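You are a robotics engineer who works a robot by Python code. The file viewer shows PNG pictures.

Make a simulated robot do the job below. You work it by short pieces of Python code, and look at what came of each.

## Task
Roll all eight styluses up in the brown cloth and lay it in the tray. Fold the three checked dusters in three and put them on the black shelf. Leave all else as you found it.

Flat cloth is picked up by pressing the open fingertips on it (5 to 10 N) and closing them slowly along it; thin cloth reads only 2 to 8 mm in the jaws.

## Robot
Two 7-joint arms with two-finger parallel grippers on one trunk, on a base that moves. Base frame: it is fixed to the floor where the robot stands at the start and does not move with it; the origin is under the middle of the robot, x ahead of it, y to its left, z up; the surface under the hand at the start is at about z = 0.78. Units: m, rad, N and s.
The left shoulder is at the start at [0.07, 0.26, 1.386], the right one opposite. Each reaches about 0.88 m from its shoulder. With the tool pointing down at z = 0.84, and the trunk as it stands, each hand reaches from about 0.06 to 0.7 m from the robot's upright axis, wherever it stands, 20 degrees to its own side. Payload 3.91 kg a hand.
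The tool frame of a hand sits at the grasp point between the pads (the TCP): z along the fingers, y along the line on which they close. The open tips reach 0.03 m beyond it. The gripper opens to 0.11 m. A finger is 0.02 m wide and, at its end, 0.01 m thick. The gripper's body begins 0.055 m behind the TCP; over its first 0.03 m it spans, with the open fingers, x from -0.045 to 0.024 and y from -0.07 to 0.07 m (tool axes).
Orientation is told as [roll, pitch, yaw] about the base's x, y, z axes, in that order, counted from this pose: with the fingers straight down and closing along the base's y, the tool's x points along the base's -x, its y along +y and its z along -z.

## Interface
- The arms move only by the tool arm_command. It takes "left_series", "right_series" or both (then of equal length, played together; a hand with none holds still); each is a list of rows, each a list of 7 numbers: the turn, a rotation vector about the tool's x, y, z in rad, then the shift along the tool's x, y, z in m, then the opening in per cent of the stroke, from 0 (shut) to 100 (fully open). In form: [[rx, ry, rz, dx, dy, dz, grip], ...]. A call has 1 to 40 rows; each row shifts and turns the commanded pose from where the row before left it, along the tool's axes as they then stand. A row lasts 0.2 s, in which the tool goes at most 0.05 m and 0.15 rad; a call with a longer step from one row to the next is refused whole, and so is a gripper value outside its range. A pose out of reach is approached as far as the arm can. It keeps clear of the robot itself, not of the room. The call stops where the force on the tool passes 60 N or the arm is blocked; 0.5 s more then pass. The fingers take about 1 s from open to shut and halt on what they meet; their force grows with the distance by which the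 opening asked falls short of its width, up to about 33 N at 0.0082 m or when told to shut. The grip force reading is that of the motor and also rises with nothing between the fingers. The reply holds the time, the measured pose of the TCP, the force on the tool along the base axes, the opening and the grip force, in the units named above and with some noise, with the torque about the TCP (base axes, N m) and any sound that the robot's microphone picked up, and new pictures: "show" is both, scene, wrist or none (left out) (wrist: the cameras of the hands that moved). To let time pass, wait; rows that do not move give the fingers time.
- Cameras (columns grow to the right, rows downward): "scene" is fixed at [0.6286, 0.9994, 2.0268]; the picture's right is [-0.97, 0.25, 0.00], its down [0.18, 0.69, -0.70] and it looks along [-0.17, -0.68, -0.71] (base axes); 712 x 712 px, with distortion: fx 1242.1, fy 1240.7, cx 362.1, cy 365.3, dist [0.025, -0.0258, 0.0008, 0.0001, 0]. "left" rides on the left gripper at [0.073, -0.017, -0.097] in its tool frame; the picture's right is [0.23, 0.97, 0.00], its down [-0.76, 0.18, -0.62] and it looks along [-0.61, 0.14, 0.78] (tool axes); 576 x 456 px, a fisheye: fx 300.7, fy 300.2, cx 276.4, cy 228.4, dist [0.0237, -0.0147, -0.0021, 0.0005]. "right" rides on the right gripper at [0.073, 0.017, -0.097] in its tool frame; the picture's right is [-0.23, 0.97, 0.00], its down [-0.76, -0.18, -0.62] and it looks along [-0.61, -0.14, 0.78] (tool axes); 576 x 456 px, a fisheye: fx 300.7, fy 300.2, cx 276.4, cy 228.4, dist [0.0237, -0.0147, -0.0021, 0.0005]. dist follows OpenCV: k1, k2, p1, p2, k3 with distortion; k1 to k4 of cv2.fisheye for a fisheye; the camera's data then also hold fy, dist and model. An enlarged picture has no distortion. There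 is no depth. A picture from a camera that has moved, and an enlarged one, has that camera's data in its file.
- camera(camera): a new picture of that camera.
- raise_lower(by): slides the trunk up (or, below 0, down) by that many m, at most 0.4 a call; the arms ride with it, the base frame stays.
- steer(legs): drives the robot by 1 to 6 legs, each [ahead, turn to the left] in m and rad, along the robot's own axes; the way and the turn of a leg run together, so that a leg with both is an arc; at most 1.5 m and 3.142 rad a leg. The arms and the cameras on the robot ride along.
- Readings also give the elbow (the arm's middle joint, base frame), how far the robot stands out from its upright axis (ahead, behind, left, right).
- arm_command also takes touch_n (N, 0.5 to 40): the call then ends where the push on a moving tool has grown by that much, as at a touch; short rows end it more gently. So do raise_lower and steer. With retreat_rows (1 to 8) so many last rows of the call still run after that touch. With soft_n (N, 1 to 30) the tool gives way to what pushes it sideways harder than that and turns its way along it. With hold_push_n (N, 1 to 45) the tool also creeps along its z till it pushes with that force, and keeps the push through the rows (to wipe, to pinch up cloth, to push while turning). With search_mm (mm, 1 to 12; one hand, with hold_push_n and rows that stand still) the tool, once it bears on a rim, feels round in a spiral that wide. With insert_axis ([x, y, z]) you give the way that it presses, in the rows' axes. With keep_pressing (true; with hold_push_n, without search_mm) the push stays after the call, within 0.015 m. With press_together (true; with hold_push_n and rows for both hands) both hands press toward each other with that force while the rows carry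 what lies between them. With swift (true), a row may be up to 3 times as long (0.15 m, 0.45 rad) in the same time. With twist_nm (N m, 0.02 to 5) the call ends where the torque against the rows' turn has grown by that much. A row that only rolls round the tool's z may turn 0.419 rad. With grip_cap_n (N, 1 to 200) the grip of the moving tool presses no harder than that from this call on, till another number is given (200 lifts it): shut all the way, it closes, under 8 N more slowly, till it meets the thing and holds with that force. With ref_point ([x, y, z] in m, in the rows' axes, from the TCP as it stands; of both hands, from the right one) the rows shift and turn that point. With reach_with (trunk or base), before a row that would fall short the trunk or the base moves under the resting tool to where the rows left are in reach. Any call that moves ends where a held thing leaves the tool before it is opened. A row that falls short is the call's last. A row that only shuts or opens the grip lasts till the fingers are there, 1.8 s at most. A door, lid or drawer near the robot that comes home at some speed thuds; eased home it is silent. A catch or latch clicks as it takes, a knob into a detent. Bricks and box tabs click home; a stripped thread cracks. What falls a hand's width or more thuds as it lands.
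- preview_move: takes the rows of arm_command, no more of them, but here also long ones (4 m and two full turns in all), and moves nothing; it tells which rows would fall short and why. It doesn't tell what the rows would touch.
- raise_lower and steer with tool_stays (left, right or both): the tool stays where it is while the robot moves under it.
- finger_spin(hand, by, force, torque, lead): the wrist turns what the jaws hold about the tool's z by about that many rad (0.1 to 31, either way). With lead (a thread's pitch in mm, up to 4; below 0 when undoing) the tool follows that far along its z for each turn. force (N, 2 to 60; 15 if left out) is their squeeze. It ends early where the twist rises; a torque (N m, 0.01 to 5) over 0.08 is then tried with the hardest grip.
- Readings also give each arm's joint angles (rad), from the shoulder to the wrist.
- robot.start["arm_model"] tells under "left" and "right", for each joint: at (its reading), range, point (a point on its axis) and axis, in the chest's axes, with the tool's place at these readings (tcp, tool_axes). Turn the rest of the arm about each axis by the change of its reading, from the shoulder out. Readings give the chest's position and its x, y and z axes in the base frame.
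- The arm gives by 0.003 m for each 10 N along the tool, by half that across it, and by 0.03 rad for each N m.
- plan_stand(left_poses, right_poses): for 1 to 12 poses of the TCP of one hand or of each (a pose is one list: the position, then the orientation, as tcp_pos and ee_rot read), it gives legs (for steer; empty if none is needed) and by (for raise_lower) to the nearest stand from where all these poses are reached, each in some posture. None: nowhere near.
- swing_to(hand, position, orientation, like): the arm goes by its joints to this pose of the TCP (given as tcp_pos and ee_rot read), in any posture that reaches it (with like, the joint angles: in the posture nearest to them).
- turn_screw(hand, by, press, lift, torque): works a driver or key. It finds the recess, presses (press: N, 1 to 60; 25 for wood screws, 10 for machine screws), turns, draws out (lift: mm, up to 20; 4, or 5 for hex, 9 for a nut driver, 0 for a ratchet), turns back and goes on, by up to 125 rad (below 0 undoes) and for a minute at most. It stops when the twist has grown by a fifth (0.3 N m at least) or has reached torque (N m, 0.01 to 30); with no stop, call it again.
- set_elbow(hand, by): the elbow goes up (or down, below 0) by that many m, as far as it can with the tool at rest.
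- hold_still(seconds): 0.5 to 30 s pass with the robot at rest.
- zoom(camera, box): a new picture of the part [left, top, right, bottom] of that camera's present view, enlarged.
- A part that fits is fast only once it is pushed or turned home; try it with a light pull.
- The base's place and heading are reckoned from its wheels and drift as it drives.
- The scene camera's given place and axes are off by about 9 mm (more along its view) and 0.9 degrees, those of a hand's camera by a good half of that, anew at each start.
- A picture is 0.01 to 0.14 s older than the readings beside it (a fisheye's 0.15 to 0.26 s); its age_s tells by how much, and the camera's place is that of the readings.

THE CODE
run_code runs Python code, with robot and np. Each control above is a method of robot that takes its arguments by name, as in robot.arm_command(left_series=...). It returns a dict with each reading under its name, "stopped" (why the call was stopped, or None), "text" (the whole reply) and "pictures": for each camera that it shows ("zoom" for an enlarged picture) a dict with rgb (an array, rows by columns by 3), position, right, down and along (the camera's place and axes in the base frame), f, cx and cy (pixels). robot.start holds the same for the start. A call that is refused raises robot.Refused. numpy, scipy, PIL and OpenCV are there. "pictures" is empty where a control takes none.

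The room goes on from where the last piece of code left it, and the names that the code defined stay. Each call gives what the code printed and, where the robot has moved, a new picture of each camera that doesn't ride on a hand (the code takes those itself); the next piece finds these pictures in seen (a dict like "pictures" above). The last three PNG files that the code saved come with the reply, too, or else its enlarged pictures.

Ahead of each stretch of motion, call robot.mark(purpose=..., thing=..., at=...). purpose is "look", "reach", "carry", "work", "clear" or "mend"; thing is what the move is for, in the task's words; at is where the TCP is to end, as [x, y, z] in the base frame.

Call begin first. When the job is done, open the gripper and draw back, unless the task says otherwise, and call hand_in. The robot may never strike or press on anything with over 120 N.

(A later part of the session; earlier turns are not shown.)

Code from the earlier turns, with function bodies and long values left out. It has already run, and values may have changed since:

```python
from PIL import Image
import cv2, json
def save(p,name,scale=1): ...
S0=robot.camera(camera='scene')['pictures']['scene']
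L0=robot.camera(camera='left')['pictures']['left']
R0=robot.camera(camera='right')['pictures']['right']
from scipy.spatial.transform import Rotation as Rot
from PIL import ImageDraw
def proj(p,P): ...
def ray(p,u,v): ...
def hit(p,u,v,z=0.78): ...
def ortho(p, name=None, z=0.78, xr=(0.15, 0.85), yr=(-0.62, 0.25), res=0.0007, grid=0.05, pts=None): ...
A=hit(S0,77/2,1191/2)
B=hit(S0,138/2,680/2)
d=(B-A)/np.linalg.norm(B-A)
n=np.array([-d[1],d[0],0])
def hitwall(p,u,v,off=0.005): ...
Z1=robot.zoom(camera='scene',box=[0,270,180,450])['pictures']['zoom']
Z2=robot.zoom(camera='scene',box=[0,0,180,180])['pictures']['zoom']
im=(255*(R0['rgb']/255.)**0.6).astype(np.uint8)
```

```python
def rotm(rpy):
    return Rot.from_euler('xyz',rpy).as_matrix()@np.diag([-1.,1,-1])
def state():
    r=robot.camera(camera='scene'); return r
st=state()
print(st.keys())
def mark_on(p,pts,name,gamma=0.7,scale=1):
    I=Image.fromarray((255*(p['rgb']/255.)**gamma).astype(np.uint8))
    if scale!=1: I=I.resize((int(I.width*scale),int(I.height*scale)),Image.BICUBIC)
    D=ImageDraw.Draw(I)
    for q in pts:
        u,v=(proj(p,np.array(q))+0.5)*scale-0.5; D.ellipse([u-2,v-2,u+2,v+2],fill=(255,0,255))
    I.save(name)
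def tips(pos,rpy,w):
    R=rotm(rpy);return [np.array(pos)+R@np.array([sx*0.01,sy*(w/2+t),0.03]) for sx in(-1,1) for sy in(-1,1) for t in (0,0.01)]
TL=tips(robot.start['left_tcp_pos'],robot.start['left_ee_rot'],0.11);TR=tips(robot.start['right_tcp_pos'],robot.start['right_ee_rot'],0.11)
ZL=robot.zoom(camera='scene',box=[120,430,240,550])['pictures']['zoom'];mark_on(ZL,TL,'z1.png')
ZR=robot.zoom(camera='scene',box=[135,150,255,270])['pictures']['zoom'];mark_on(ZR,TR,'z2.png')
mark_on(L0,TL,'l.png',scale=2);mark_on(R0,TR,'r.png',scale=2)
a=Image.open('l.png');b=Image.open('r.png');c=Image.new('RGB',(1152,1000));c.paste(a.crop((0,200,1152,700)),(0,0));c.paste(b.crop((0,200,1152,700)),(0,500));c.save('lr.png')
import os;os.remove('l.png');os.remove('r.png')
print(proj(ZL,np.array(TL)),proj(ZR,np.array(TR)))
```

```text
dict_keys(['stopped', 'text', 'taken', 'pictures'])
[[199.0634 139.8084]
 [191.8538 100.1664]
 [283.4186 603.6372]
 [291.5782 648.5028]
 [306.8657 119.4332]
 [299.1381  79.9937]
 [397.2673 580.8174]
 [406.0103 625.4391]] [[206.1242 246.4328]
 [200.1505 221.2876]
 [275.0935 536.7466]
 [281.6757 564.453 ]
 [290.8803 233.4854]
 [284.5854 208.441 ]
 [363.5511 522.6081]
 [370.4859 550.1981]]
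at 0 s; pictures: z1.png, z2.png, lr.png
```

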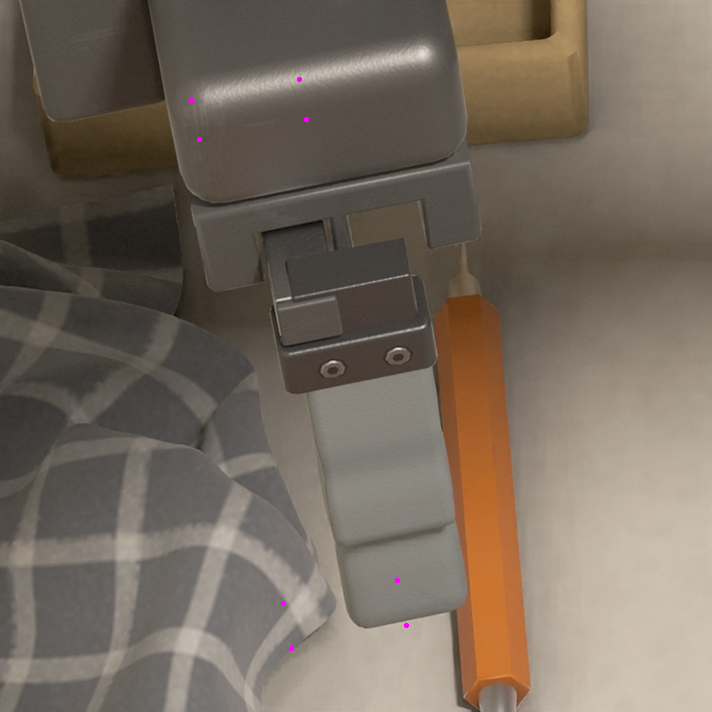

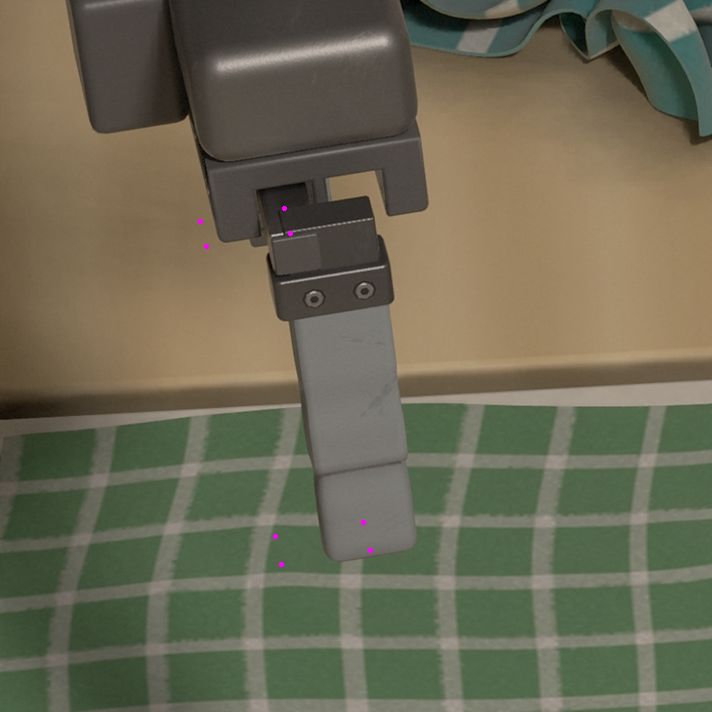

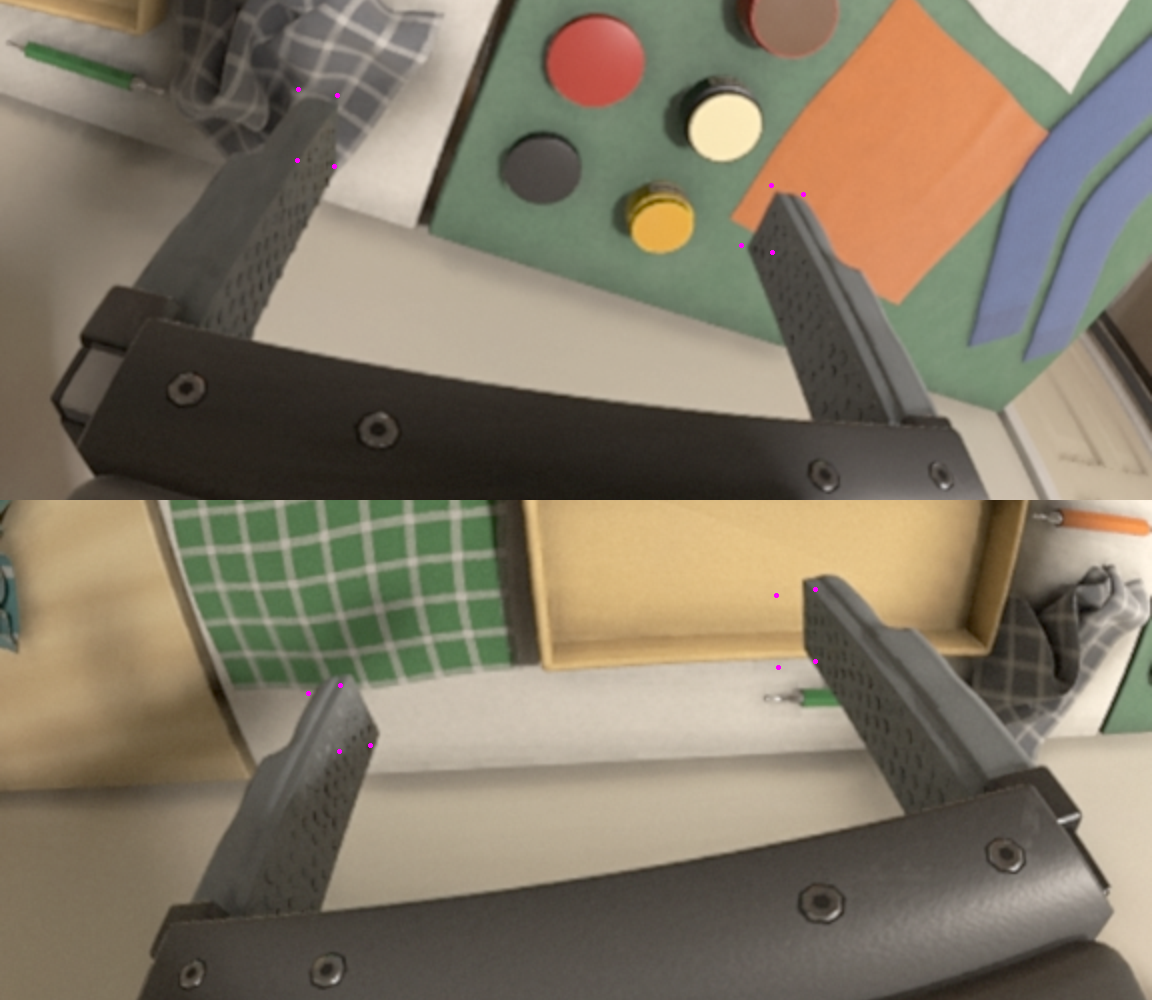

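```python
def zoom(cam,box,name=None,gamma=0.7):
    p=robot.zoom(camera=cam,box=[int(b) for b in box])['pictures']['zoom']
    if name: Image.fromarray((255*(p['rgb']/255.)**gamma).astype(np.uint8)).save(name)
    return p
RZ1=zoom('right',[50,0,300,250],'z1.png');RZ2=zoom('right',[330,0,576,246],'z2.png');LZ1=zoom('left',[0,0,260,260],'z3.png')
for p in (RZ1,RZ2,LZ1): print({k:v for k,v in p.items() if k!='rgb'},p['rgb'].shape)
```

```text
{'position': array([ 0.4601, -0.3415,  1.0986]), 'right': array([ 0.2289,  0.9734, -0.0016]), 'down': array([ 0.7628, -0.1783,  0.6215]), 'along': array([ 0.6048, -0.1436, -0.7834]), 'f': 420.7, 'cx': 533.9, 'cy': 538.6, 'age_s': 0.23} (576, 576, 3)
{'position': array([ 0.4601, -0.3415,  1.0986]), 'right': array([ 0.2289,  0.9734, -0.0016]), 'down': array([ 0.7628, -0.1783,  0.6215]), 'along': array([ 0.6048, -0.1436, -0.7834]), 'f': 257.8, 'cx': 23.0, 'cy': 552.6, 'age_s': 0.23} (576, 576, 3)
{'position': array([0.5456, 0.1174, 1.12  ]), 'right': array([-0.2277,  0.9737, -0.001 ]), 'down': array([0.7615, 0.1788, 0.623 ]), 'along': array([ 0.6068,  0.1411, -0.7822]), 'f': 251.2, 'cx': 538.4, 'cy': 538.4, 'age_s': 0.234} (576, 576, 3)
at 0 s; pictures: z1.png, z2.png, z3.png
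```

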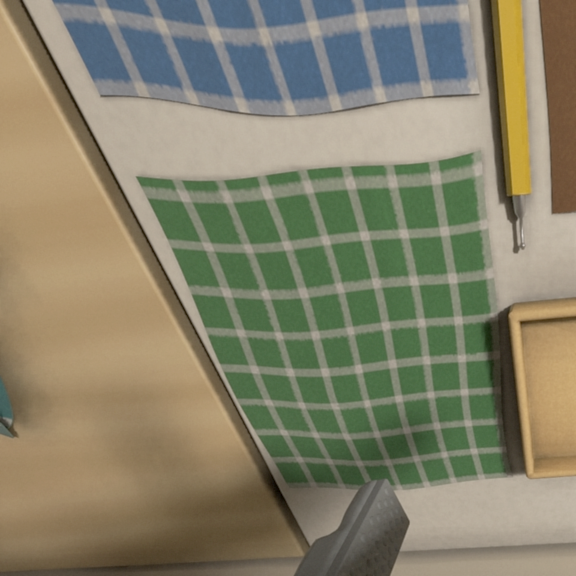

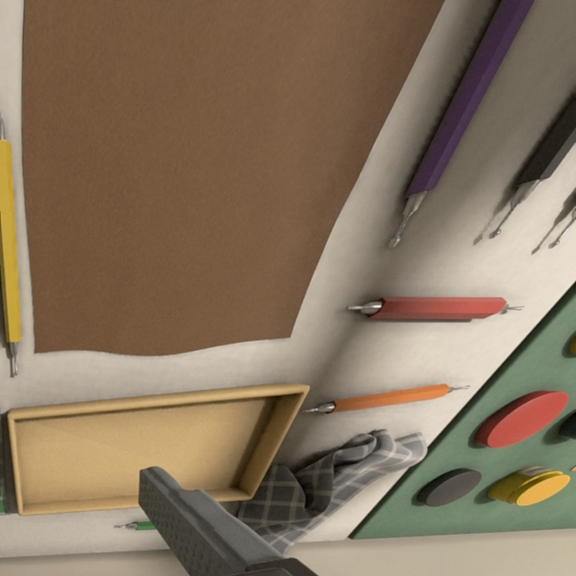

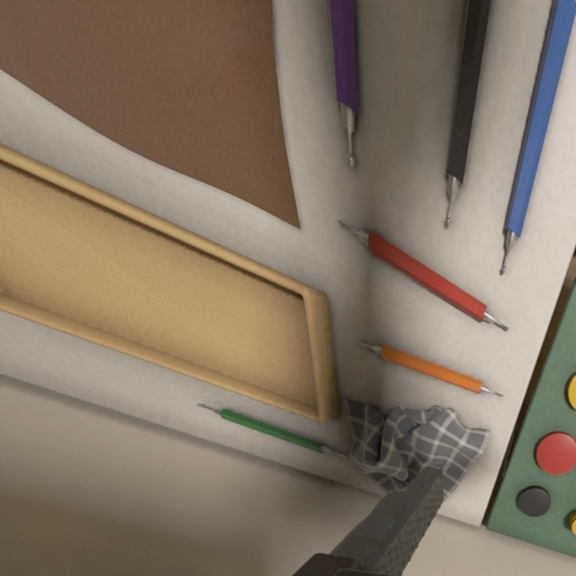

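```python
RZ3=zoom('right',[0,280,176,456],'z1.png');RZ4=zoom('right',[420,250,576,406],'z2.png');LZ2=zoom('left',[0,250,176,426],'z3.png')
for p in (RZ3,RZ4,LZ2): print({k:v for k,v in p.items() if k!='rgb'},p['rgb'].shape)
```

```text
{'position': array([ 0.4601, -0.3415,  1.0986]), 'right': array([ 0.2289,  0.9734, -0.0016]), 'down': array([ 0.7628, -0.1783,  0.6215]), 'along': array([ 0.6048, -0.1436, -0.7834]), 'f': 293.2, 'cx': 628.6, 'cy': -53.0, 'age_s': 0.23} (576, 576, 3)
{'position': array([ 0.4601, -0.3415,  1.0986]), 'right': array([ 0.2289,  0.9734, -0.0016]), 'down': array([ 0.7628, -0.1783,  0.6215]), 'along': array([ 0.6048, -0.1436, -0.7834]), 'f': 278.7, 'cx': -21.9, 'cy': -21.9, 'age_s': 0.23} (576, 576, 3)
{'position': array([0.5456, 0.1174, 1.12  ]), 'right': array([-0.2277,  0.9737, -0.001 ]), 'down': array([0.7615, 0.1788, 0.623 ]), 'along': array([ 0.6068,  0.1411, -0.7822]), 'f': 278.3, 'cx': 596.6, 'cy': -21.0, 'age_s': 0.234} (576, 576, 3)
at 0 s; pictures: z1.png, z2.png, z3.png
```

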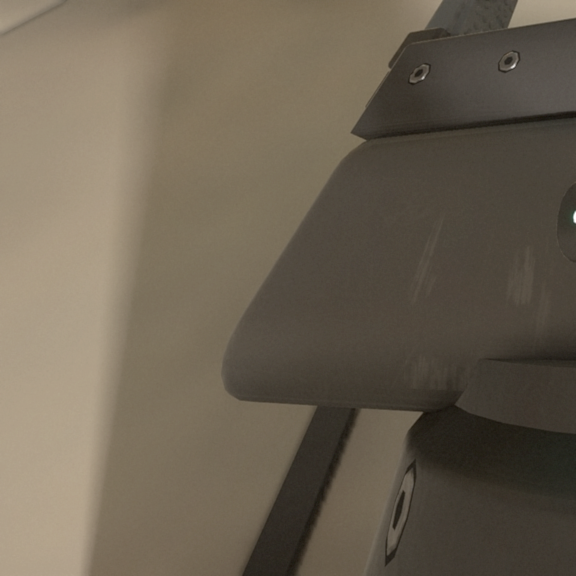

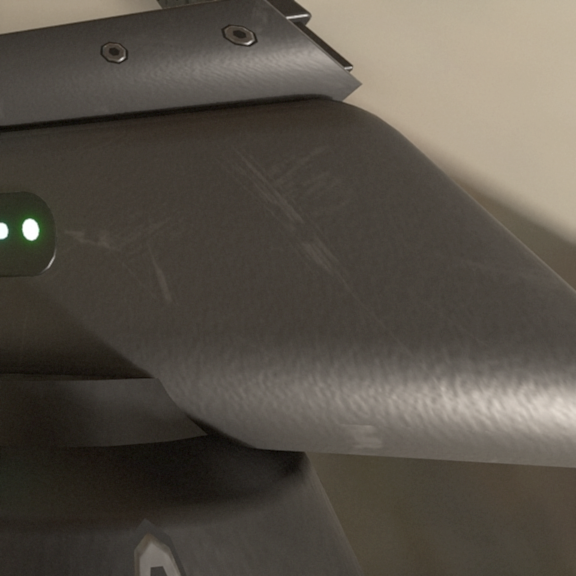

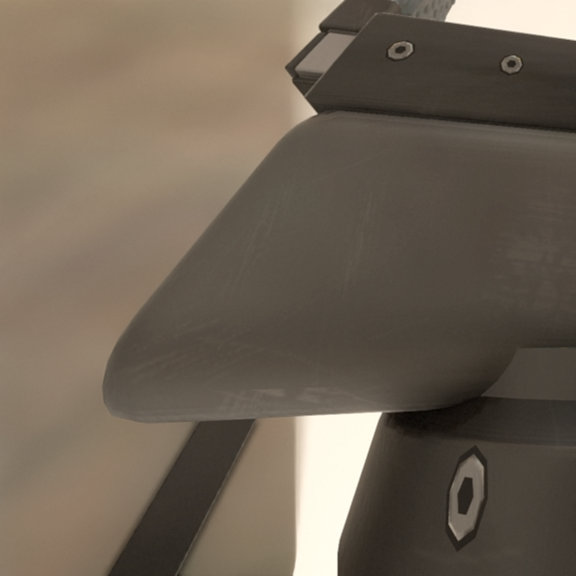

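```python
for nm,p,pts in (('R',RZ3,[(317,408),(243,576),(358,410),(297,576)]),('L',LZ2,[(196,422),(108,576),(255,420),(177,576)])):
    for (u,v) in pts:
        r=ray(p,u,v);print(nm,u,v,r,'elev/n',r[2]/(r@n),hitwall(p,u,v))
```

```text
R 317 408 [ 0.7276 -0.6799  0.0911] elev/n 0.10972927191695658 [ 0.6891 -0.5554  1.1273]
R 243 576 [ 0.7165 -0.6671  0.2039] elev/n 0.24939355081335438 [ 0.6892 -0.5548  1.1638]
R 358 410 [ 0.7666 -0.6349  0.0957] elev/n 0.11109308144514034 [ 0.6927 -0.5341  1.1276]
R 297 576 [ 0.7557 -0.6202  0.2103] elev/n 0.24794096114171563 [ 0.6929 -0.5326  1.1634]
L 196 422 [ 0.9067 -0.4122  0.0891] elev/n 0.09255414741789728 [0.7842 0.0089 1.1434]
L 108 576 [ 0.8959 -0.4021  0.1887] elev/n 0.19854857604703205 [0.7844 0.0102 1.1703]
L 255 420 [ 0.9344 -0.3441  0.0921] elev/n 0.09409215133545551 [0.7875 0.0283 1.1438]
L 177 576 [ 0.9207 -0.3362  0.1981] elev/n 0.2054890959758882 [0.7876 0.029  1.172 ]
at 0 s; pictures: none, as the robot has not moved
```

```python
SZ1=zoom('scene',[60,360,290,590],'z1.png');SZ2=zoom('scene',[240,380,470,610],'z2.png');SZ3=zoom('scene',[220,170,450,400],'z3.png')
```

```text
at 0 s; pictures: z1.png, z2.png, z3.png
```

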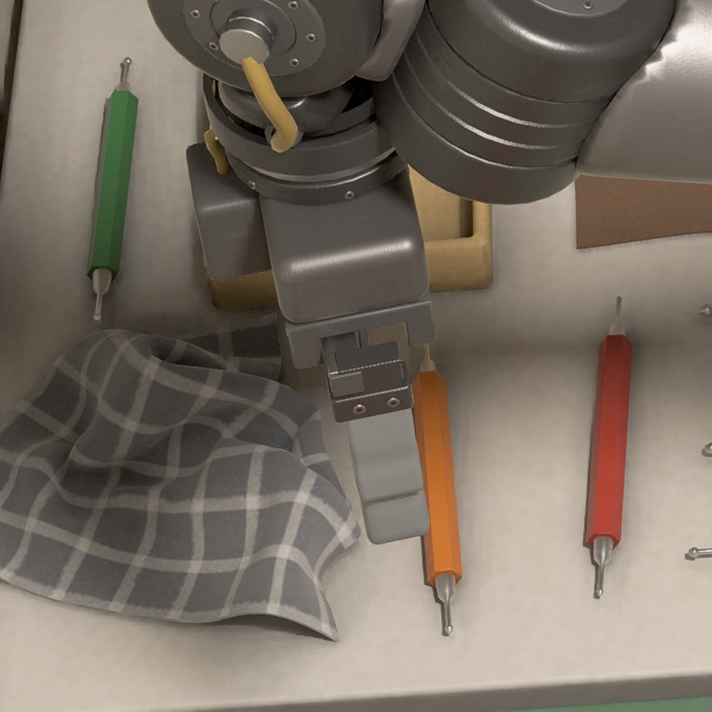

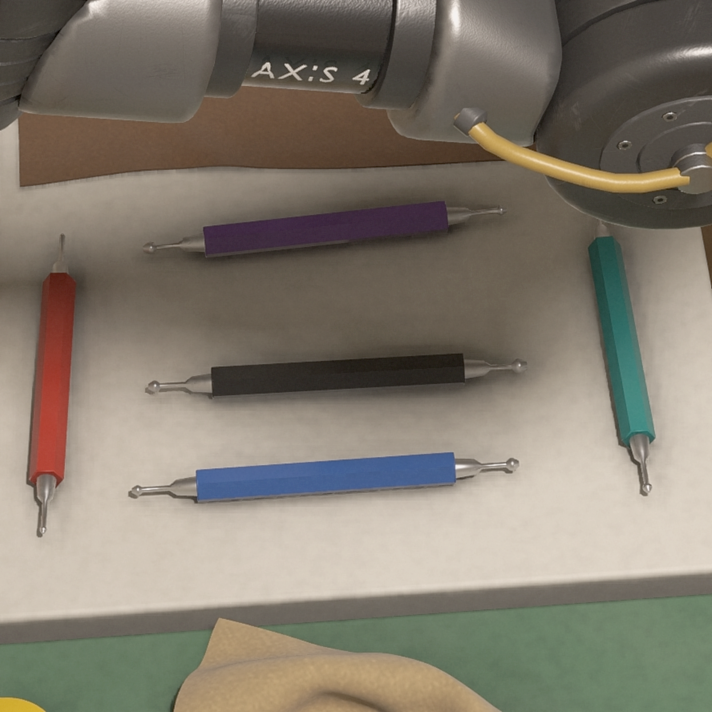

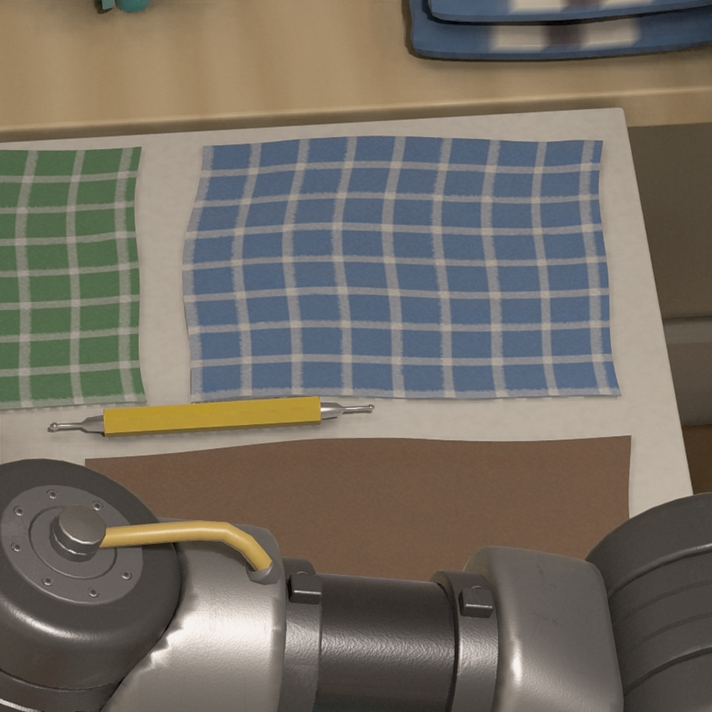

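```python
from scipy.optimize import least_squares
CORR={'scene':np.zeros(6),'left':np.zeros(6),'right':np.zeros(6)}
def fix(p,cam,c=None):
    c=CORR[cam] if c is None else c
    M=np.stack([p['right'],p['down'],p['along']],1)
    U,_,Vt=np.linalg.svd(M);M=U@Vt
    M2=M@Rot.from_rotvec(c[:3]).as_matrix()
    q=dict(p);q['position']=np.asarray(p['position'])+M@c[3:];q['right'],q['down'],q['along']=M2.T
    return q
OBS=[] # (cam,pic,name,u,v,sigma)
H={}   # height over table of named points (None = free)
KN={}  # known points
def add(cam,p,d,s=1.5):
    for k,(u,v) in d.items(): OBS.append((cam,{a:b for a,b in p.items() if a!='rgb'},k,u,v,s))
add('left',LZ1,dict(purF=(352,162),blkF=(447,224),bluF=(503,271),redL=(506,328),redR=(341,222),orL=(500,395),orR=(361,343),grR=(200,405),brFL=(300,228),tabFL=(482,526)))
add('right',RZ2,dict(purF=(393,243),blkF=(496,235),redR=(351,308),redL=(521,308),orR=(307,410),orL=(467,386),grR=(117,526),brFL=(291,337),brFR=(35,353),yelF=(14,373)))
add('right',RZ1,dict(yelF=(521,246),brFR=(553,212),gdNR=(137,177),gdNL=(481,151),bdFR=(100,95),bdFL=(480,94)))
add('scene',SZ1,dict(grR=(127,61),grL=(97,317),orL=(448,630),redL=(599,593),redR=(619,299),brFL=(577,249)),2)
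add('scene',SZ2,dict(purF=(150,247),purN=(502,211),blkF=(152,387),blkN=(520,366),bluF=(135,491),bluN=(513,465),redL=(42,530),redR=(63,237),tealL=(647,488),brFL=(20,186)),2)
add('scene',SZ3,dict(yelF=(53,427),yelN=(370,409),brFR=(85,459),brNR=(631,435),gdNR=(142,147),gdNL=(147,402),bdFR=(203,146),bdFL=(190,401),bdNR=(602,141),bdNL=(621,396),tabNR=(623,108)),2)
add('scene',S0,dict(tabFL=(38.3,595.3),tabNL=(485.5,563.5)),1)
for k in 'purF purN blkF blkN bluF bluN redL redR orL orR grR grL yelF yelN tealL'.split(): H[k]=0.006
for k in 'brFL brFR brNR gdNR gdNL bdFR bdFL bdNR bdNL'.split(): H[k]=0.0015
for k in 'tabFL tabNL tabNR'.split(): H[k]=0.0
def tp(hand,off,s=robot.start): return np.array(s[hand+'_tcp_pos'])+rotm(s[hand+'_ee_rot'])@np.array(off)
KN['ltip']=tp('left',[0,0.0635,0.029]);KN['rtip']=tp('right',[0,0.0635,0.029])
add('scene',ZL,dict(ltip=(410,619)),6);add('scene',ZR,dict(rtip=(370,557)),6)
KN['l1']=tp('left',[0.0095,0.055,0.03]);KN['l2']=tp('left',[-0.0095,0.055,0.03]);KN['l3']=tp('left',[0.0095,-0.055,0.03])
KN['r1']=tp('right',[0.0095,0.055,0.03]);KN['r2']=tp('right',[-0.0095,0.055,0.03]);KN['r3']=tp('right',[0.0095,-0.055,0.03]);KN['r4']=tp('right',[-0.0095,-0.055,0.03])
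add('left',L0,dict(l1=(388,196),l2=(374.5,223),l3=(169.5,149)),2)
add('right',R0,dict(r1=(401.5,139.5),r2=(401,174),r3=(174.5,188),r4=(189,216)),2)
ZT_PRIOR=[0.78,0.008]
def BA(verbose=True):
    global ZT,PTS
    names=sorted({o[2] for o in OBS if o[2] not in KN});x0=[np.zeros(18),[0.78]]
    for k in names:
        o=[o for o in OBS if o[2]==k][0];x0.append(hit(o[1],o[3],o[4],0.78+(H.get(k) or 0.0)))
    x0=np.concatenate(x0);cams=['scene','left','right']
    def res(x,show=False):
        C={c:x[6*i:6*i+6] for i,c in enumerate(cams)};zt=x[18];P={k:x[19+3*i:22+3*i] for i,k in enumerate(names)};P.update(KN);r=[]
        for cam,p,k,u,v,s in OBS:
            e=proj(fix(p,cam,C[cam]),P[k])-[u,v];r+=list(e/s)
            if show and np.hypot(*e)/s>1.5: print(cam,k,e)
        for k in names:
            if H.get(k) is not None: r.append((P[k][2]-zt-H[k])/0.0007)
        r+=list(C['scene']/np.array([.009,.009,.009,.006,.006,.009]))
        for c in('left','right'): r+=list(C[c]/np.array([.006,.006,.006,.003,.003,.004]))
        r.append((zt-ZT_PRIOR[0])/ZT_PRIOR[1])
        return np.array(r)
    s=least_squares(res,x0,loss='soft_l1');x=s.x;res(x,True)
    for i,c in enumerate(cams): CORR[c]=x[6*i:6*i+6]
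    ZT=x[18];PTS={k:x[19+3*i:22+3*i] for i,k in enumerate(names)}
    cov=np.linalg.inv(s.jac.T@s.jac)
    if verbose: print(CORR,'zt',ZT,np.sqrt(cov[18,18]),'cost',s.cost,len(s.fun))
BA()
for k,v in PTS.items(): print(k,v)
ortho(fix(S0,'scene'),'os.png',z=ZT+0.003);
```

```text
left tabFL [-2.4054  0.6169]
{'scene': array([-0.0006, -0.0075,  0.0087,  0.0008,  0.0015, -0.0027]), 'left': array([ 0.0054, -0.0014,  0.0034, -0.0012, -0.0002,  0.0006]), 'right': array([-0.0091, -0.0062,  0.0076, -0.0035,  0.0015,  0.0054])} zt 0.7793716732807511 0.0014218826077332 cost 13.703799354226195 174
bdFL [ 0.4161 -0.3637  0.781 ]
bdFR [ 0.3693 -0.5555  0.7809]
bdNL [ 0.2142 -0.3135  0.7809]
bdNR [ 0.1683 -0.5052  0.7809]
blkF [0.487  0.0235 0.7856]
blkN [0.3381 0.0515 0.7854]
bluF [0.5044 0.0731 0.7854]
bluN [0.3547 0.0995 0.7854]
brFL [ 0.5181 -0.1026  0.781 ]
brFR [ 0.4726 -0.337   0.7809]
brNR [ 0.2174 -0.2856  0.7809]
gdNL [ 0.4367 -0.3698  0.7808]
gdNR [ 0.4005 -0.5631  0.7809]
grL [ 0.7226 -0.1133  0.7854]
grR [ 0.6943 -0.2628  0.7852]
orL [0.6047 0.0844 0.7851]
orR [ 0.5895 -0.0648  0.7853]
purF [ 0.4726 -0.0502  0.7852]
purN [ 0.3224 -0.0315  0.7854]
redL [0.5438 0.0822 0.7852]
redR [ 0.5067 -0.0647  0.786 ]
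tabFL [0.8047 0.0756 0.7794]
tabNL [0.2734 0.1687 0.7794]
tabNR [ 0.1494 -0.5307  0.7794]
tealL [0.3062 0.1242 0.7854]
yelF [ 0.4836 -0.3595  0.7852]
yelN [ 0.3345 -0.3313  0.7854]
at 0 s; pictures: os.png
```

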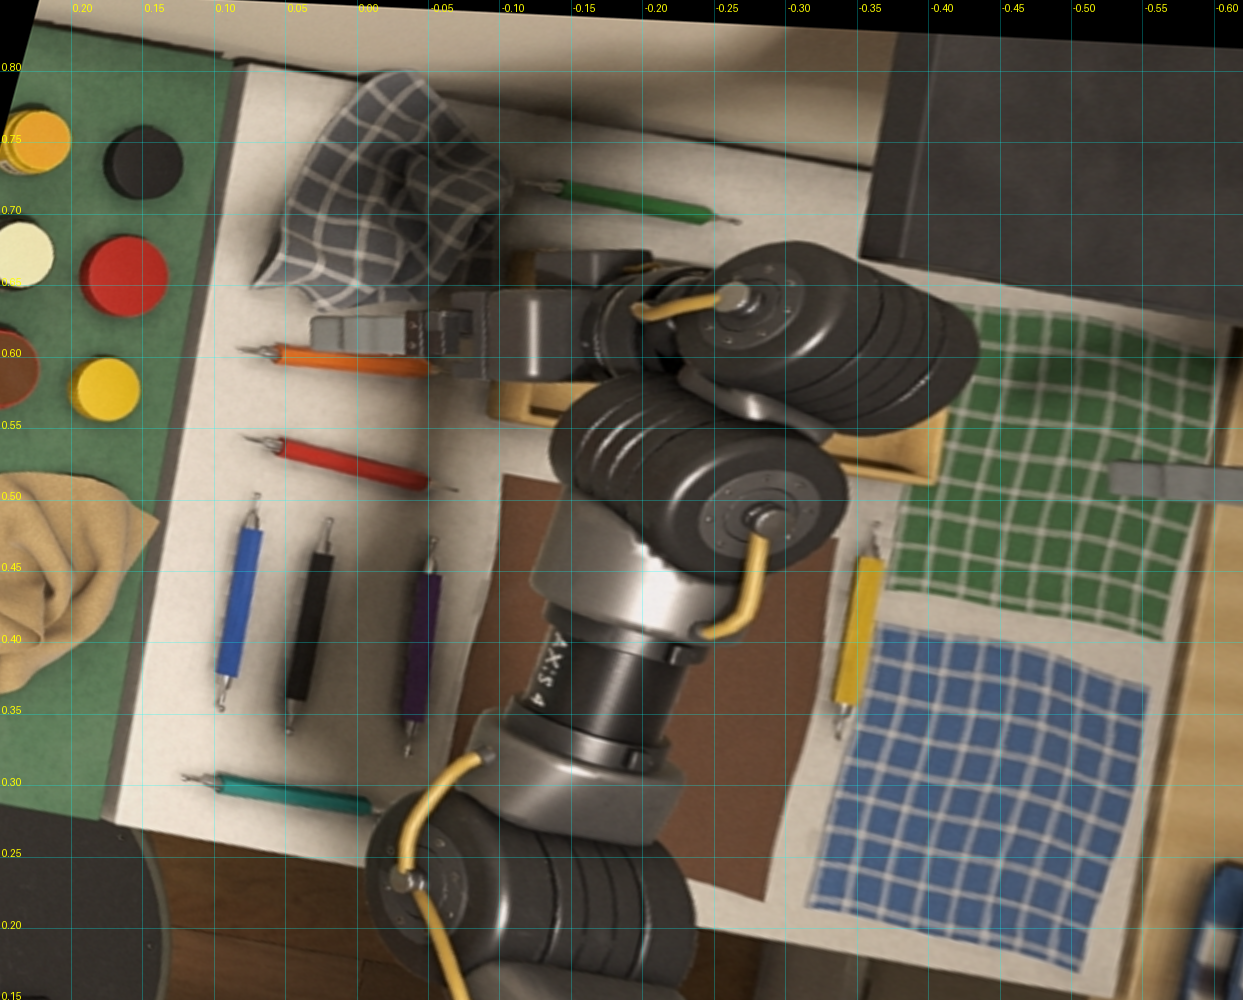

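```python
TH=np.radians(-10.0)
EU=np.array([np.cos(TH),np.sin(TH),0]);EV=np.array([-np.sin(TH),np.cos(TH),0]);EZ=np.array([0,0,1.])
MT=np.stack([EU,EV,EZ],1)
def W(u,v,h=0.0): return EU*u+EV*v+EZ*(ZT+h)      # table -> base
def T(P): P=np.asarray(P);q=P@MT;q=q.copy();q[...,2]-=ZT;return q
def hitT(p,cam,u,v,h=0.0): return T(hit(fix(p,cam),u,v,ZT+h))
def tri(*o):
    A_=np.zeros((3,3));b=np.zeros(3);rs=[]
    for p,cam,u,v in o:
        q=fix(p,cam);r=ray(q,u,v);M=np.eye(3)-np.outer(r,r);A_+=M;b+=M@q['position'];rs.append((M,q['position']))
    X=np.linalg.solve(A_,b);return T(X),max(np.linalg.norm(M@(X-o_)) for M,o_ in rs)
def orthoT(p,cam,name=None,h=0.002,ur=(0.2,0.82),vr=(-0.52,0.24),res=0.0007,grid=0.05,pts=None,gamma=0.75):
    q=fix(p,cam);us=np.arange(ur[1],ur[0],-res);vs=np.arange(vr[1],vr[0],-res);V,U=np.meshgrid(vs,us)
    uv=proj(q,U[...,None]*EU+V[...,None]*EV+EZ*(ZT+h)).astype(np.float32)
    im=cv2.remap(np.ascontiguousarray(p['rgb']),uv[...,0],uv[...,1],cv2.INTER_CUBIC)
    if name:
        I=Image.fromarray((255*(im/255.)**gamma).astype(np.uint8));D=ImageDraw.Draw(I,'RGBA')
        if grid:
            for x in np.arange(np.ceil(ur[0]/grid)*grid,ur[1],grid):
                r=(ur[1]-x)/res; D.line([(0,r),(I.width,r)],fill=(0,255,255,60)); D.text((2,r-10),'%.2f'%x,fill=(255,255,0,255))
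            for y in np.arange(np.ceil(vr[0]/grid)*grid,vr[1],grid):
                c=(vr[1]-y)/res; D.line([(c,0),(c,I.height)],fill=(0,255,255,60)); D.text((c+2,2),'%.2f'%y,fill=(255,255,0,255))
        if pts is not None:
            for q_ in pts:
                c=(vr[1]-q_[1])/res;r=(ur[1]-q_[0])/res; D.ellipse([c-3,r-3,c+3,r+3],fill=(255,0,255,255))
        I.save(name)
    return im
for k,v in PTS.items(): print(k,T(v))
print('tray NL rim',tri((RZ2,'right',309,385),(LZ1,'left',308,286),(SZ1,'scene',489,237)))
print('tray NR rim',tri((RZ1,'right',509,306),(S0,'scene',215,293.5)))
for h in (0.035,0.04):
  print([hitT(R0,'right',u/2,v/2,h) for u,v in ((519,155),(1031,180),(988,355),(545,370))])
for uw in (0.78,0.785,0.79):
  q=fix(S0,'scene')
  for (u,v) in [(21,0),(0,93)]:
    r=ray(q,u,v);o=q['position'];t=(uw-o@EU)/(r@EU);print(uw,T(o+t*r))
for h in (0.40,0.42,0.44): print(h,hitT(S0,'scene',109.5,322.5,h),hitT(S0,'scene',136.5,45,h))
# gripper body: left, outer end of rail and housing
q=fix(ZL,'scene')
for nm,(u,v),y in (('rail lo',(207,291),0.055),('rail lo2',(480,240),0.055),('hous',(190,195),0.055)):
  for y in (0.05,0.06,0.07):
    r=ray(q,u,v);o=q['position'];t=(0.1348+y-o[1])/r[1];print(nm,y,o+t*r-robot.start['left_tcp_pos'])
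```

```text
bdFL [ 0.4729 -0.286   0.0016]
bdFR [ 0.4601 -0.4829  0.0015]
bdNL [ 0.2654 -0.2715  0.0015]
bdNR [ 0.2535 -0.4683  0.0015]
blkF [0.4755 0.1077 0.0063]
blkN [0.3241 0.1094 0.006 ]
bluF [0.484  0.1596 0.006 ]
bluN [0.3321 0.1595 0.006 ]
brFL [ 0.528  -0.011   0.0016]
brFR [ 0.5239 -0.2498  0.0015]
brNR [ 0.2637 -0.2435  0.0015]
gdNL [ 0.4943 -0.2883  0.0014]
gdNR [ 0.4922 -0.485   0.0015]
grL [0.7313 0.0139 0.006 ]
grR [ 0.7294 -0.1383  0.0058]
orL [0.5808 0.1881 0.0057]
orR [0.5918 0.0386 0.0059]
purF [0.4741 0.0326 0.0059]
purN [0.323 0.025 0.006]
redL [0.5213 0.1754 0.0058]
redR [0.5103 0.0242 0.0067]
tabFL [0.7793 0.2141 0.0001]
tabNL [0.2399 0.2136 0.    ]
tabNR [ 0.2393 -0.4967  0.    ]
tealL [0.2799 0.1755 0.006 ]
yelF [ 0.5386 -0.27    0.0058]
yelN [ 0.387  -0.2682  0.006 ]
tray NL rim (array([0.5633, 0.0054, 0.0284]), np.float64(0.0021217029989546075))
tray NR rim (array([ 0.568 , -0.2793,  0.0277]), np.float64(0.0014014229019824874))
[array([ 0.5665, -0.2793,  0.035 ]), array([0.5639, 0.001 , 0.035 ]), array([0.679 , 0.0023, 0.035 ]), array([ 0.6827, -0.2759,  0.035 ])]
[array([ 0.5656, -0.279 ,  0.04  ]), array([ 0.5631, -0.0036,  0.04  ]), array([ 0.6761, -0.0024,  0.04  ]), array([ 0.6798, -0.2756,  0.04  ])]
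0.78 [ 0.78   -0.4027  0.4439]
0.78 [ 0.78   -0.1867  0.4431]
0.785 [ 0.785  -0.425   0.4319]
0.785 [ 0.785  -0.2058  0.4311]
0.79 [ 0.79   -0.4474  0.4199]
0.79 [ 0.79   -0.225   0.4191]
0.4 [0.6362 0.1741 0.4   ] [ 0.6355 -0.3527  0.4   ]
0.42 [0.6317 0.1959 0.42  ] [ 0.631  -0.3186  0.42  ]
0.44 [0.6272 0.2176 0.44  ] [ 0.6265 -0.2844  0.44  ]
rail lo 0.05 [0.0231 0.05   0.0521]
rail lo 0.06 [0.0229 0.06   0.0637]
rail lo 0.07 [0.0227 0.07   0.0754]
rail lo2 0.05 [-0.023   0.05    0.0511]
rail lo2 0.06 [-0.0226  0.06    0.0628]
rail lo2 0.07 [-0.0222  0.07    0.0744]
hous 0.05 [0.0227 0.05   0.0767]
hous 0.06 [0.0225 0.06   0.0881]
hous 0.07 [0.0224 0.07   0.0994]
at 0 s; pictures: none, as the robot has not moved
```

```python
AM=robot.start['arm_model']
ST=dict(robot.start)
def upd(r):
    for k,v in r.items():
        if k not in('pictures',): ST[k]=v
    return r
def ori(yaw=0,lu=0,lv=0):
    return MT@Rot.from_rotvec(np.radians([-lv,lu,0])).as_matrix()@Rot.from_euler('z',yaw,degrees=True).as_matrix()@np.diag([-1.,1,-1])
def rpy(R): return Rot.from_matrix(R@np.diag([-1.,1,-1])).as_euler('xyz')
def tcp(tip,R): return W(*tip)-R[:,2]*0.03     # tip = table coords of the middle of the fingertips
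def cur(hand): return np.array(ST[hand+'_tcp_pos']),rotm(ST[hand+'_ee_rot'])
def tipT(hand): p,R=cur(hand);return T(p+0.03*R[:,2])
def FK(hand,q,chest=None):
    m=AM[hand];P=np.array(m['point']+[m['tcp']],float);Ax=np.array(m['axis'],float);R=np.array(m['tool_axes'],float).T
    for i in range(7):
        Q=Rot.from_rotvec(Ax[i]/np.linalg.norm(Ax[i])*(q[i]-m['at'][i])).as_matrix()
        P[i+1:]=(P[i+1:]-P[i])@Q.T+P[i];Ax[i+1:]=Ax[i+1:]@Q.T;R=Q@R
    c=np.array(ST['chest position']) if chest is None else np.array([0,0,chest])
    return P+c,R,Ax
def IK(hand,p,R,q0=None,chest=None):
    q0=np.array(ST[hand+'_joint angles'] if q0 is None else q0,float);rg=np.array(AM[hand]['range'])
    q0=np.clip(q0,rg[:,0]+1e-3,rg[:,1]-1e-3)
    def f(q):
        P,Q,_=FK(hand,q,chest);return np.r_[(P[-1]-p)*100,Rot.from_matrix(Q@R.T).as_rotvec()*20,(q-q0)*0.03]
    s=least_squares(f,q0,bounds=(rg[:,0],rg[:,1]));return s.x,np.linalg.norm(s.fun[:3])/100,np.linalg.norm(s.fun[3:6])/20
GRIP={'left':100.,'right':100.}
CMD={}
def pct(w): return float(np.clip(w/0.11*100,0,100))
def path(hand,wps,vmax=0.045,wmax=0.14,acc=0.016,blend=0.03,start=None,vend=None):
    """wps: list of (tip in table coords, R or None, opening in m or None[, blend]); gives poses row by row"""
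    p0,R0=cur(hand) if start is None else start[:2]; g0=GRIP[hand] if start is None else start[2]
    P=[p0+0.03*R0[:,2]];RR=[R0];G=[g0];B=[0]
    for w in wps:
        P.append(W(*w[0]));RR.append(RR[-1] if w[1] is None else w[1]);G.append(G[-1] if w[2] is None else pct(w[2]));B.append(w[3] if len(w)>3 else blend)
    # joint space of tip position and accumulated turn
    n_=len(P);rv=[Rot.from_matrix(RR[i].T@RR[i+1]).as_rotvec() for i in range(n_-1)]
    L=[max(np.linalg.norm(P[i+1]-P[i]),np.linalg.norm(rv[i])*0.1,1e-5) for i in range(n_-1)]
    def at(i,t): return P[i]+(P[i+1]-P[i])*t,RR[i]@Rot.from_rotvec(rv[i]*t).as_matrix(),G[i]+(G[i+1]-G[i])*t
    def mix(a,b,t): return a[0]+(b[0]-a[0])*t,a[1]@Rot.from_rotvec(Rot.from_matrix(a[1].T@b[1]).as_rotvec()*t).as_matrix(),a[2]+(b[2]-a[2])*t
    D=[]
    for i in range(n_-1):
        t0=0 if i==0 else min(B[i]/L[i],0.5);t1=1 if i==n_-2 else 1-min(B[i+1]/L[i],0.5)
        for t in np.linspace(t0,t1,25): D.append(at(i,t))
        if i<n_-2:
            a=at(i,t1);b=at(i,1);c=at(i+1,min(B[i+1]/L[i+1],0.5))
            for t in np.linspace(0,1,14)[1:-1]: D.append(mix(mix(a,b,t),mix(b,c,t),t))
    tc=np.array([d[0]-0.03*d[1][:,2] for d in D])
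    dl=np.linalg.norm(np.diff(tc,axis=0),axis=1);da=np.array([np.linalg.norm(Rot.from_matrix(D[i][1].T@D[i+1][1]).as_rotvec()) for i in range(len(D)-1)])
    ds=np.maximum(np.maximum(dl,da*vmax/wmax),1e-9);s=np.r_[0,np.cumsum(ds)];S=s[-1]
    sg=np.linspace(0,S,400);sm=(sg[1:]+sg[:-1])/2
    v=np.minimum(vmax,np.minimum(np.sqrt(2*acc*sm),np.sqrt(2*acc*(0.6 if vend is None else vend)*(S-sm))))
    tt=np.r_[0,np.cumsum(np.diff(sg)/v)];N=max(1,int(np.ceil(tt[-1])));out=[]
    for k in range(1,N+1):
        sk=np.interp(tt[-1]*k/N,tt,sg);j=min(np.searchsorted(s,sk,side='right')-1,len(D)-2);d=mix(D[j],D[j+1],float(np.clip((sk-s[j])/ds[j],0,1)))
        out.append((d[0]-0.03*d[1][:,2],d[1],d[2]))
    return out
def rows(hand,poses):
    p,R=cur(hand);o=[]
    for (q,Q,g) in poses:
        o.append([float(x) for x in np.r_[Rot.from_matrix(R.T@Q).as_rotvec(),R.T@(q-p),np.clip(g,0,100)]]);p,R=q,Q
    return o
def report(r,hands=('left','right')):
    if r.get('stopped'): print('STOPPED:',r['stopped'])
    for h in hands:
        print(h,'tip',tipT(h),'rpy',np.round(np.degrees(ST[h+'_ee_rot'])+[0,0,10],1),'F',ST[h+'_contact_force'],'w',ST[h+'_grip_width'],'gf',ST[h+'_grip_force'],'q',np.round(ST[h+'_joint angles'],2),'elb',np.round(T(ST[h+'_elbow']),2))
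    ex=[l for l in r['text'].split('\n') if not l.startswith(('left_','right_','time_s','trunk travel','robot x','stands out','chest '))]
    print('t',ST['time_s'],'chest',ST['chest position'][2],ex)
def run(left=None,right=None,quiet=False,**kw):
    ser={h:list(p) for h,p in(('left',left),('right',right)) if p}
    N=max(len(p) for p in ser.values())
    for h in ser: ser[h]+=[ser[h][-1]]*(N-len(ser[h]))
    for i in range(0,N,40):
        r=upd(robot.arm_command(**{h+'_series':rows(h,p[i:i+40]) for h,p in ser.items()},**kw))
        for h,p in ser.items(): GRIP[h]=float(p[i:i+40][-1][2])
        if r['stopped']: break
    if not quiet or r['stopped']: report(r,tuple(ser))
    return r
def prev(left=None,right=None):
    ser={h:list(p) for h,p in(('left',left),('right',right)) if p};N=max(len(p) for p in ser.values())
    for h in ser: ser[h]+=[ser[h][-1]]*(N-len(ser[h]))
    r=robot.preview_move(**{h+'_series':rows(h,p[:40]) for h,p in ser.items()});print(N,'rows:',r['text']);return r
def still(hand,n=1,w=None,start=None):
    p,R=cur(hand) if start is None else start[:2];g=(GRIP[hand] if start is None else start[2]) if w is None else pct(w);return [(p,R,g)]*n
for ch in (1.386,1.30,1.25,1.20):
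    print('chest',ch)
    for hand,nm,tip,R in (('left','blue',(0.408,0.16,0.002),ori(0)),('left','teal',(0.28,0.10,0.002),ori(-90)),('left','orange',(0.586,0.113,0.002),ori(-90)),('left','pile',(0.35,-0.128,0.002),ori(-90)),('left','pile2',(0.39,-0.128,0.002),ori(-90)),
        ('right','yellow',(0.463,-0.269,0.002),ori(0)),('right','pile',(0.35,-0.128,0.002),ori(90)),('right','green',(0.73,-0.062,0.003),ori(90,-9)),('right','near',(0.275,-0.21,0.0),ori(90)),('left','near',(0.275,-0.04,0.0),ori(-90)),('left','far',(0.515,-0.04,0.0),ori(-90))):
        q,e,ea=IK(hand,tcp(tip,R),R,chest=ch);P,_,_=FK(hand,q,ch)
        print('  ',hand,nm,'err %.4f %.3f'%(e,ea),np.round(q,2),'j5',np.round(T(P[4]),2),'elb',np.round(T(P[3]),2))
```

```text
chest 1.386
   left blue err 0.0000 0.000 [ 0.15 -0.07 -0.36  1.45 -0.34 -1.62  0.53] j5 [0.34 0.2  0.22] elb [0.11 0.24 0.24]
   left teal err 0.0000 0.000 [-0.08 -0.08 -0.4   1.67 -1.05 -1.69 -0.3 ] j5 [0.26 0.17 0.21] elb [0.03 0.23 0.23]
   left orange err 0.0051 0.020 [ 0.85 -0.34 -0.29  0.18 -0.   -1.07 -1.3 ] j5 [0.51 0.13 0.26] elb [0.33 0.18 0.4 ]
   left pile err 0.0030 0.017 [ 0.32 -0.4  -0.99  0.95 -0.39 -1.43 -0.32] j5 [ 0.32 -0.05  0.23] elb [0.17 0.12 0.29]
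   left pile2 err 0.0115 0.063 [ 0.41 -0.4  -0.97  0.87 -0.49 -1.33 -0.24] j5 [ 0.36 -0.04  0.24] elb [0.2  0.13 0.3 ]
   right yellow err 0.0000 0.000 [ 1.04  0.77 -1.92  1.57 -0.84 -0.37  2.48] j5 [ 0.48 -0.29  0.29] elb [ 0.4  -0.44  0.45]
   right pile err 0.0000 0.000 [ 1.09  0.4  -2.16  1.81 -0.88 -0.6   1.5 ] j5 [ 0.39 -0.13  0.29] elb [ 0.44 -0.31  0.43]
   right green err 0.0261 0.107 [ 1.09 -0.09 -2.57  0.22 -0.52  0.45  1.15] j5 [ 0.61 -0.07  0.29] elb [ 0.42 -0.14  0.41]
   right near err 0.0000 0.000 [ 0.97  0.63 -2.22  2.01 -0.75 -0.83  1.36] j5 [ 0.33 -0.22  0.27] elb [ 0.4  -0.4   0.41]
   left near err 0.0000 0.000 [ 0.11 -0.18 -0.87  1.38 -0.86 -1.61  0.  ] j5 [0.28 0.04 0.22] elb [0.1  0.19 0.24]
   left far err 0.0132 0.060 [ 0.67 -0.4  -0.72  0.51 -0.44 -1.15 -0.53] j5 [0.46 0.04 0.25] elb [0.28 0.14 0.35]
chest 1.3
   left blue err 0.0000 0.000 [ 0.13 -0.17 -0.25  1.71 -0.4  -1.9   0.48] j5 [0.34 0.19 0.2 ] elb [0.11 0.21 0.16]
   left teal err 0.0000 0.000 [-0.19 -0.23 -0.32  1.98 -0.77 -1.97 -0.73] j5 [0.23 0.15 0.19] elb [0.   0.17 0.16]
   left orange err 0.0000 0.000 [ 0.79 -0.23 -0.34  0.66 -0.72 -1.44 -0.63] j5 [0.54 0.17 0.23] elb [0.32 0.22 0.28]
   left pile err 0.0027 0.013 [ 0.25 -0.4  -1.05  1.28  0.13 -1.74 -0.78] j5 [ 0.29 -0.07  0.21] elb [0.15 0.12 0.2 ]
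   left pile2 err 0.0120 0.064 [ 0.3  -0.4  -0.97  1.24 -0.01 -1.67 -0.72] j5 [ 0.32 -0.06  0.21] elb [0.17 0.12 0.2 ]
   right yellow err 0.0000 0.000 [ 1.21  0.86 -1.89  1.82 -1.03 -0.37  2.64] j5 [ 0.49 -0.28  0.29] elb [ 0.4  -0.46  0.42]
   right pile err 0.0000 0.000 [ 1.2   0.45 -2.03  2.08 -1.17 -0.59  1.76] j5 [ 0.39 -0.12  0.29] elb [ 0.46 -0.33  0.38]
   right green err 0.0033 0.017 [ 1.25 -0.11 -2.57  0.27 -0.7   0.58  1.1 ] j5 [ 0.64 -0.05  0.28] elb [ 0.44 -0.12  0.38]
   right near err 0.0000 0.000 [ 1.05  0.66 -2.06  2.3  -1.2  -0.84  1.76] j5 [ 0.33 -0.2   0.27] elb [ 0.41 -0.4   0.35]
   left near err 0.0000 0.000 [-0.06 -0.31 -0.67  1.67 -0.87 -1.94 -0.23] j5 [0.26 0.03 0.19] elb [0.05 0.14 0.17]
   left far err 0.0039 0.026 [ 0.76 -0.4  -0.63  0.64 -0.93 -1.35 -0.11] j5 [0.5  0.04 0.24] elb [0.3  0.15 0.29]
chest 1.25
   left blue err 0.0047 0.031 [ 0.18 -0.09 -0.44  1.84 -0.   -2.01  0.28] j5 [0.34 0.18 0.18] elb [0.12 0.24 0.11]
   left teal err 0.0088 0.066 [-0.04  0.04 -0.75  2.13 -0.   -2.01 -0.99] j5 [0.21 0.14 0.18] elb [0.03 0.26 0.09]
   left orange err 0.0000 0.000 [ 0.78 -0.27 -0.17  0.8  -0.9  -1.65 -0.53] j5 [0.55 0.18 0.22] elb [0.32 0.21 0.23]
   left pile err 0.0037 0.016 [ 0.32 -0.4  -1.17  1.39  0.44 -1.9  -0.97] j5 [ 0.29 -0.08  0.2 ] elb [0.17 0.12 0.15]
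   left pile2 err 0.0143 0.063 [ 0.35 -0.4  -1.08  1.36  0.36 -1.83 -0.97] j5 [ 0.31 -0.07  0.2 ] elb [0.18 0.12 0.16]
   right yellow err 0.0000 0.000 [ 1.32  0.9  -1.88  1.95 -1.14 -0.33  2.75] j5 [ 0.49 -0.28  0.3 ] elb [ 0.41 -0.47  0.4 ]
   right pile err 0.0000 0.000 [ 1.29  0.45 -1.98  2.22 -1.29 -0.52  1.93] j5 [ 0.39 -0.11  0.29] elb [ 0.47 -0.32  0.36]
   right green err 0.0000 0.000 [ 1.45 -0.03 -2.57  0.63 -0.68  0.5   1.23] j5 [ 0.65 -0.05  0.28] elb [ 0.47 -0.15  0.4 ]
   right near err 0.0000 0.000 [ 1.16  0.6  -2.06  2.48 -1.39 -0.77  2.06] j5 [ 0.32 -0.18  0.28] elb [ 0.44 -0.38  0.33]
   left near err 0.0041 0.027 [ 0.09 -0.17 -1.05  1.84 -0.   -2.01 -0.68] j5 [0.23 0.02 0.18] elb [0.09 0.19 0.11]
   left far err 0.0109 0.058 [ 0.52 -0.4  -0.67  1.13  0.04 -1.73 -1.02] j5 [0.43 0.01 0.2 ] elb [0.24 0.14 0.19]
chest 1.2
   left blue err 0.0210 0.148 [ 0.17 -0.08 -0.44  1.96 -0.   -2.01  0.28] j5 [0.32 0.18 0.16] elb [0.12 0.24 0.05]
   left teal err 0.0239 0.182 [-0.06  0.05 -0.75  2.26 -0.01 -2.01 -0.99] j5 [0.2  0.15 0.15] elb [0.02 0.27 0.04]
   left orange err 0.0000 0.000 [ 0.78 -0.35  0.01  0.94 -0.97 -1.88 -0.55] j5 [0.55 0.18 0.2 ] elb [0.31 0.19 0.19]
   left pile err 0.0059 0.047 [ 0.37 -0.4  -1.18  1.51  0.42 -2.01 -0.92] j5 [ 0.29 -0.08  0.18] elb [0.18 0.12 0.11]
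   left pile2 err 0.0164 0.061 [ 0.47 -0.4  -1.21  1.43  0.69 -2.01 -1.15] j5 [ 0.31 -0.08  0.18] elb [0.21 0.12 0.13]
   right yellow err 0.0000 0.000 [ 1.43  0.93 -1.86  2.05 -1.24 -0.26  2.84] j5 [ 0.48 -0.27  0.3 ] elb [ 0.41 -0.48  0.38]
   right pile err 0.0000 0.000 [ 1.4   0.44 -1.94  2.36 -1.36 -0.42  2.08] j5 [ 0.38 -0.11  0.29] elb [ 0.48 -0.32  0.35]
   right green err 0.0000 0.000 [ 1.57  0.02 -2.47  0.79 -0.77  0.44  1.21] j5 [ 0.65 -0.05  0.28] elb [ 0.48 -0.17  0.4 ]
   right near err 0.0170 0.059 [ 1.6   0.4  -2.57  2.51 -0.8  -0.67  1.97] j5 [ 0.34 -0.19  0.27] elb [ 0.49 -0.31  0.4 ]
   left near err 0.0205 0.144 [ 0.09 -0.16 -1.05  1.97 -0.   -2.01 -0.68] j5 [0.22 0.03 0.16] elb [0.09 0.19 0.05]
   left far err 0.0119 0.044 [ 0.6  -0.4  -0.82  1.2   0.52 -1.89 -1.36] j5 [ 0.43 -0.02  0.19] elb [0.26 0.14 0.15]
at 0 s; pictures: none, as the robot has not moved
```

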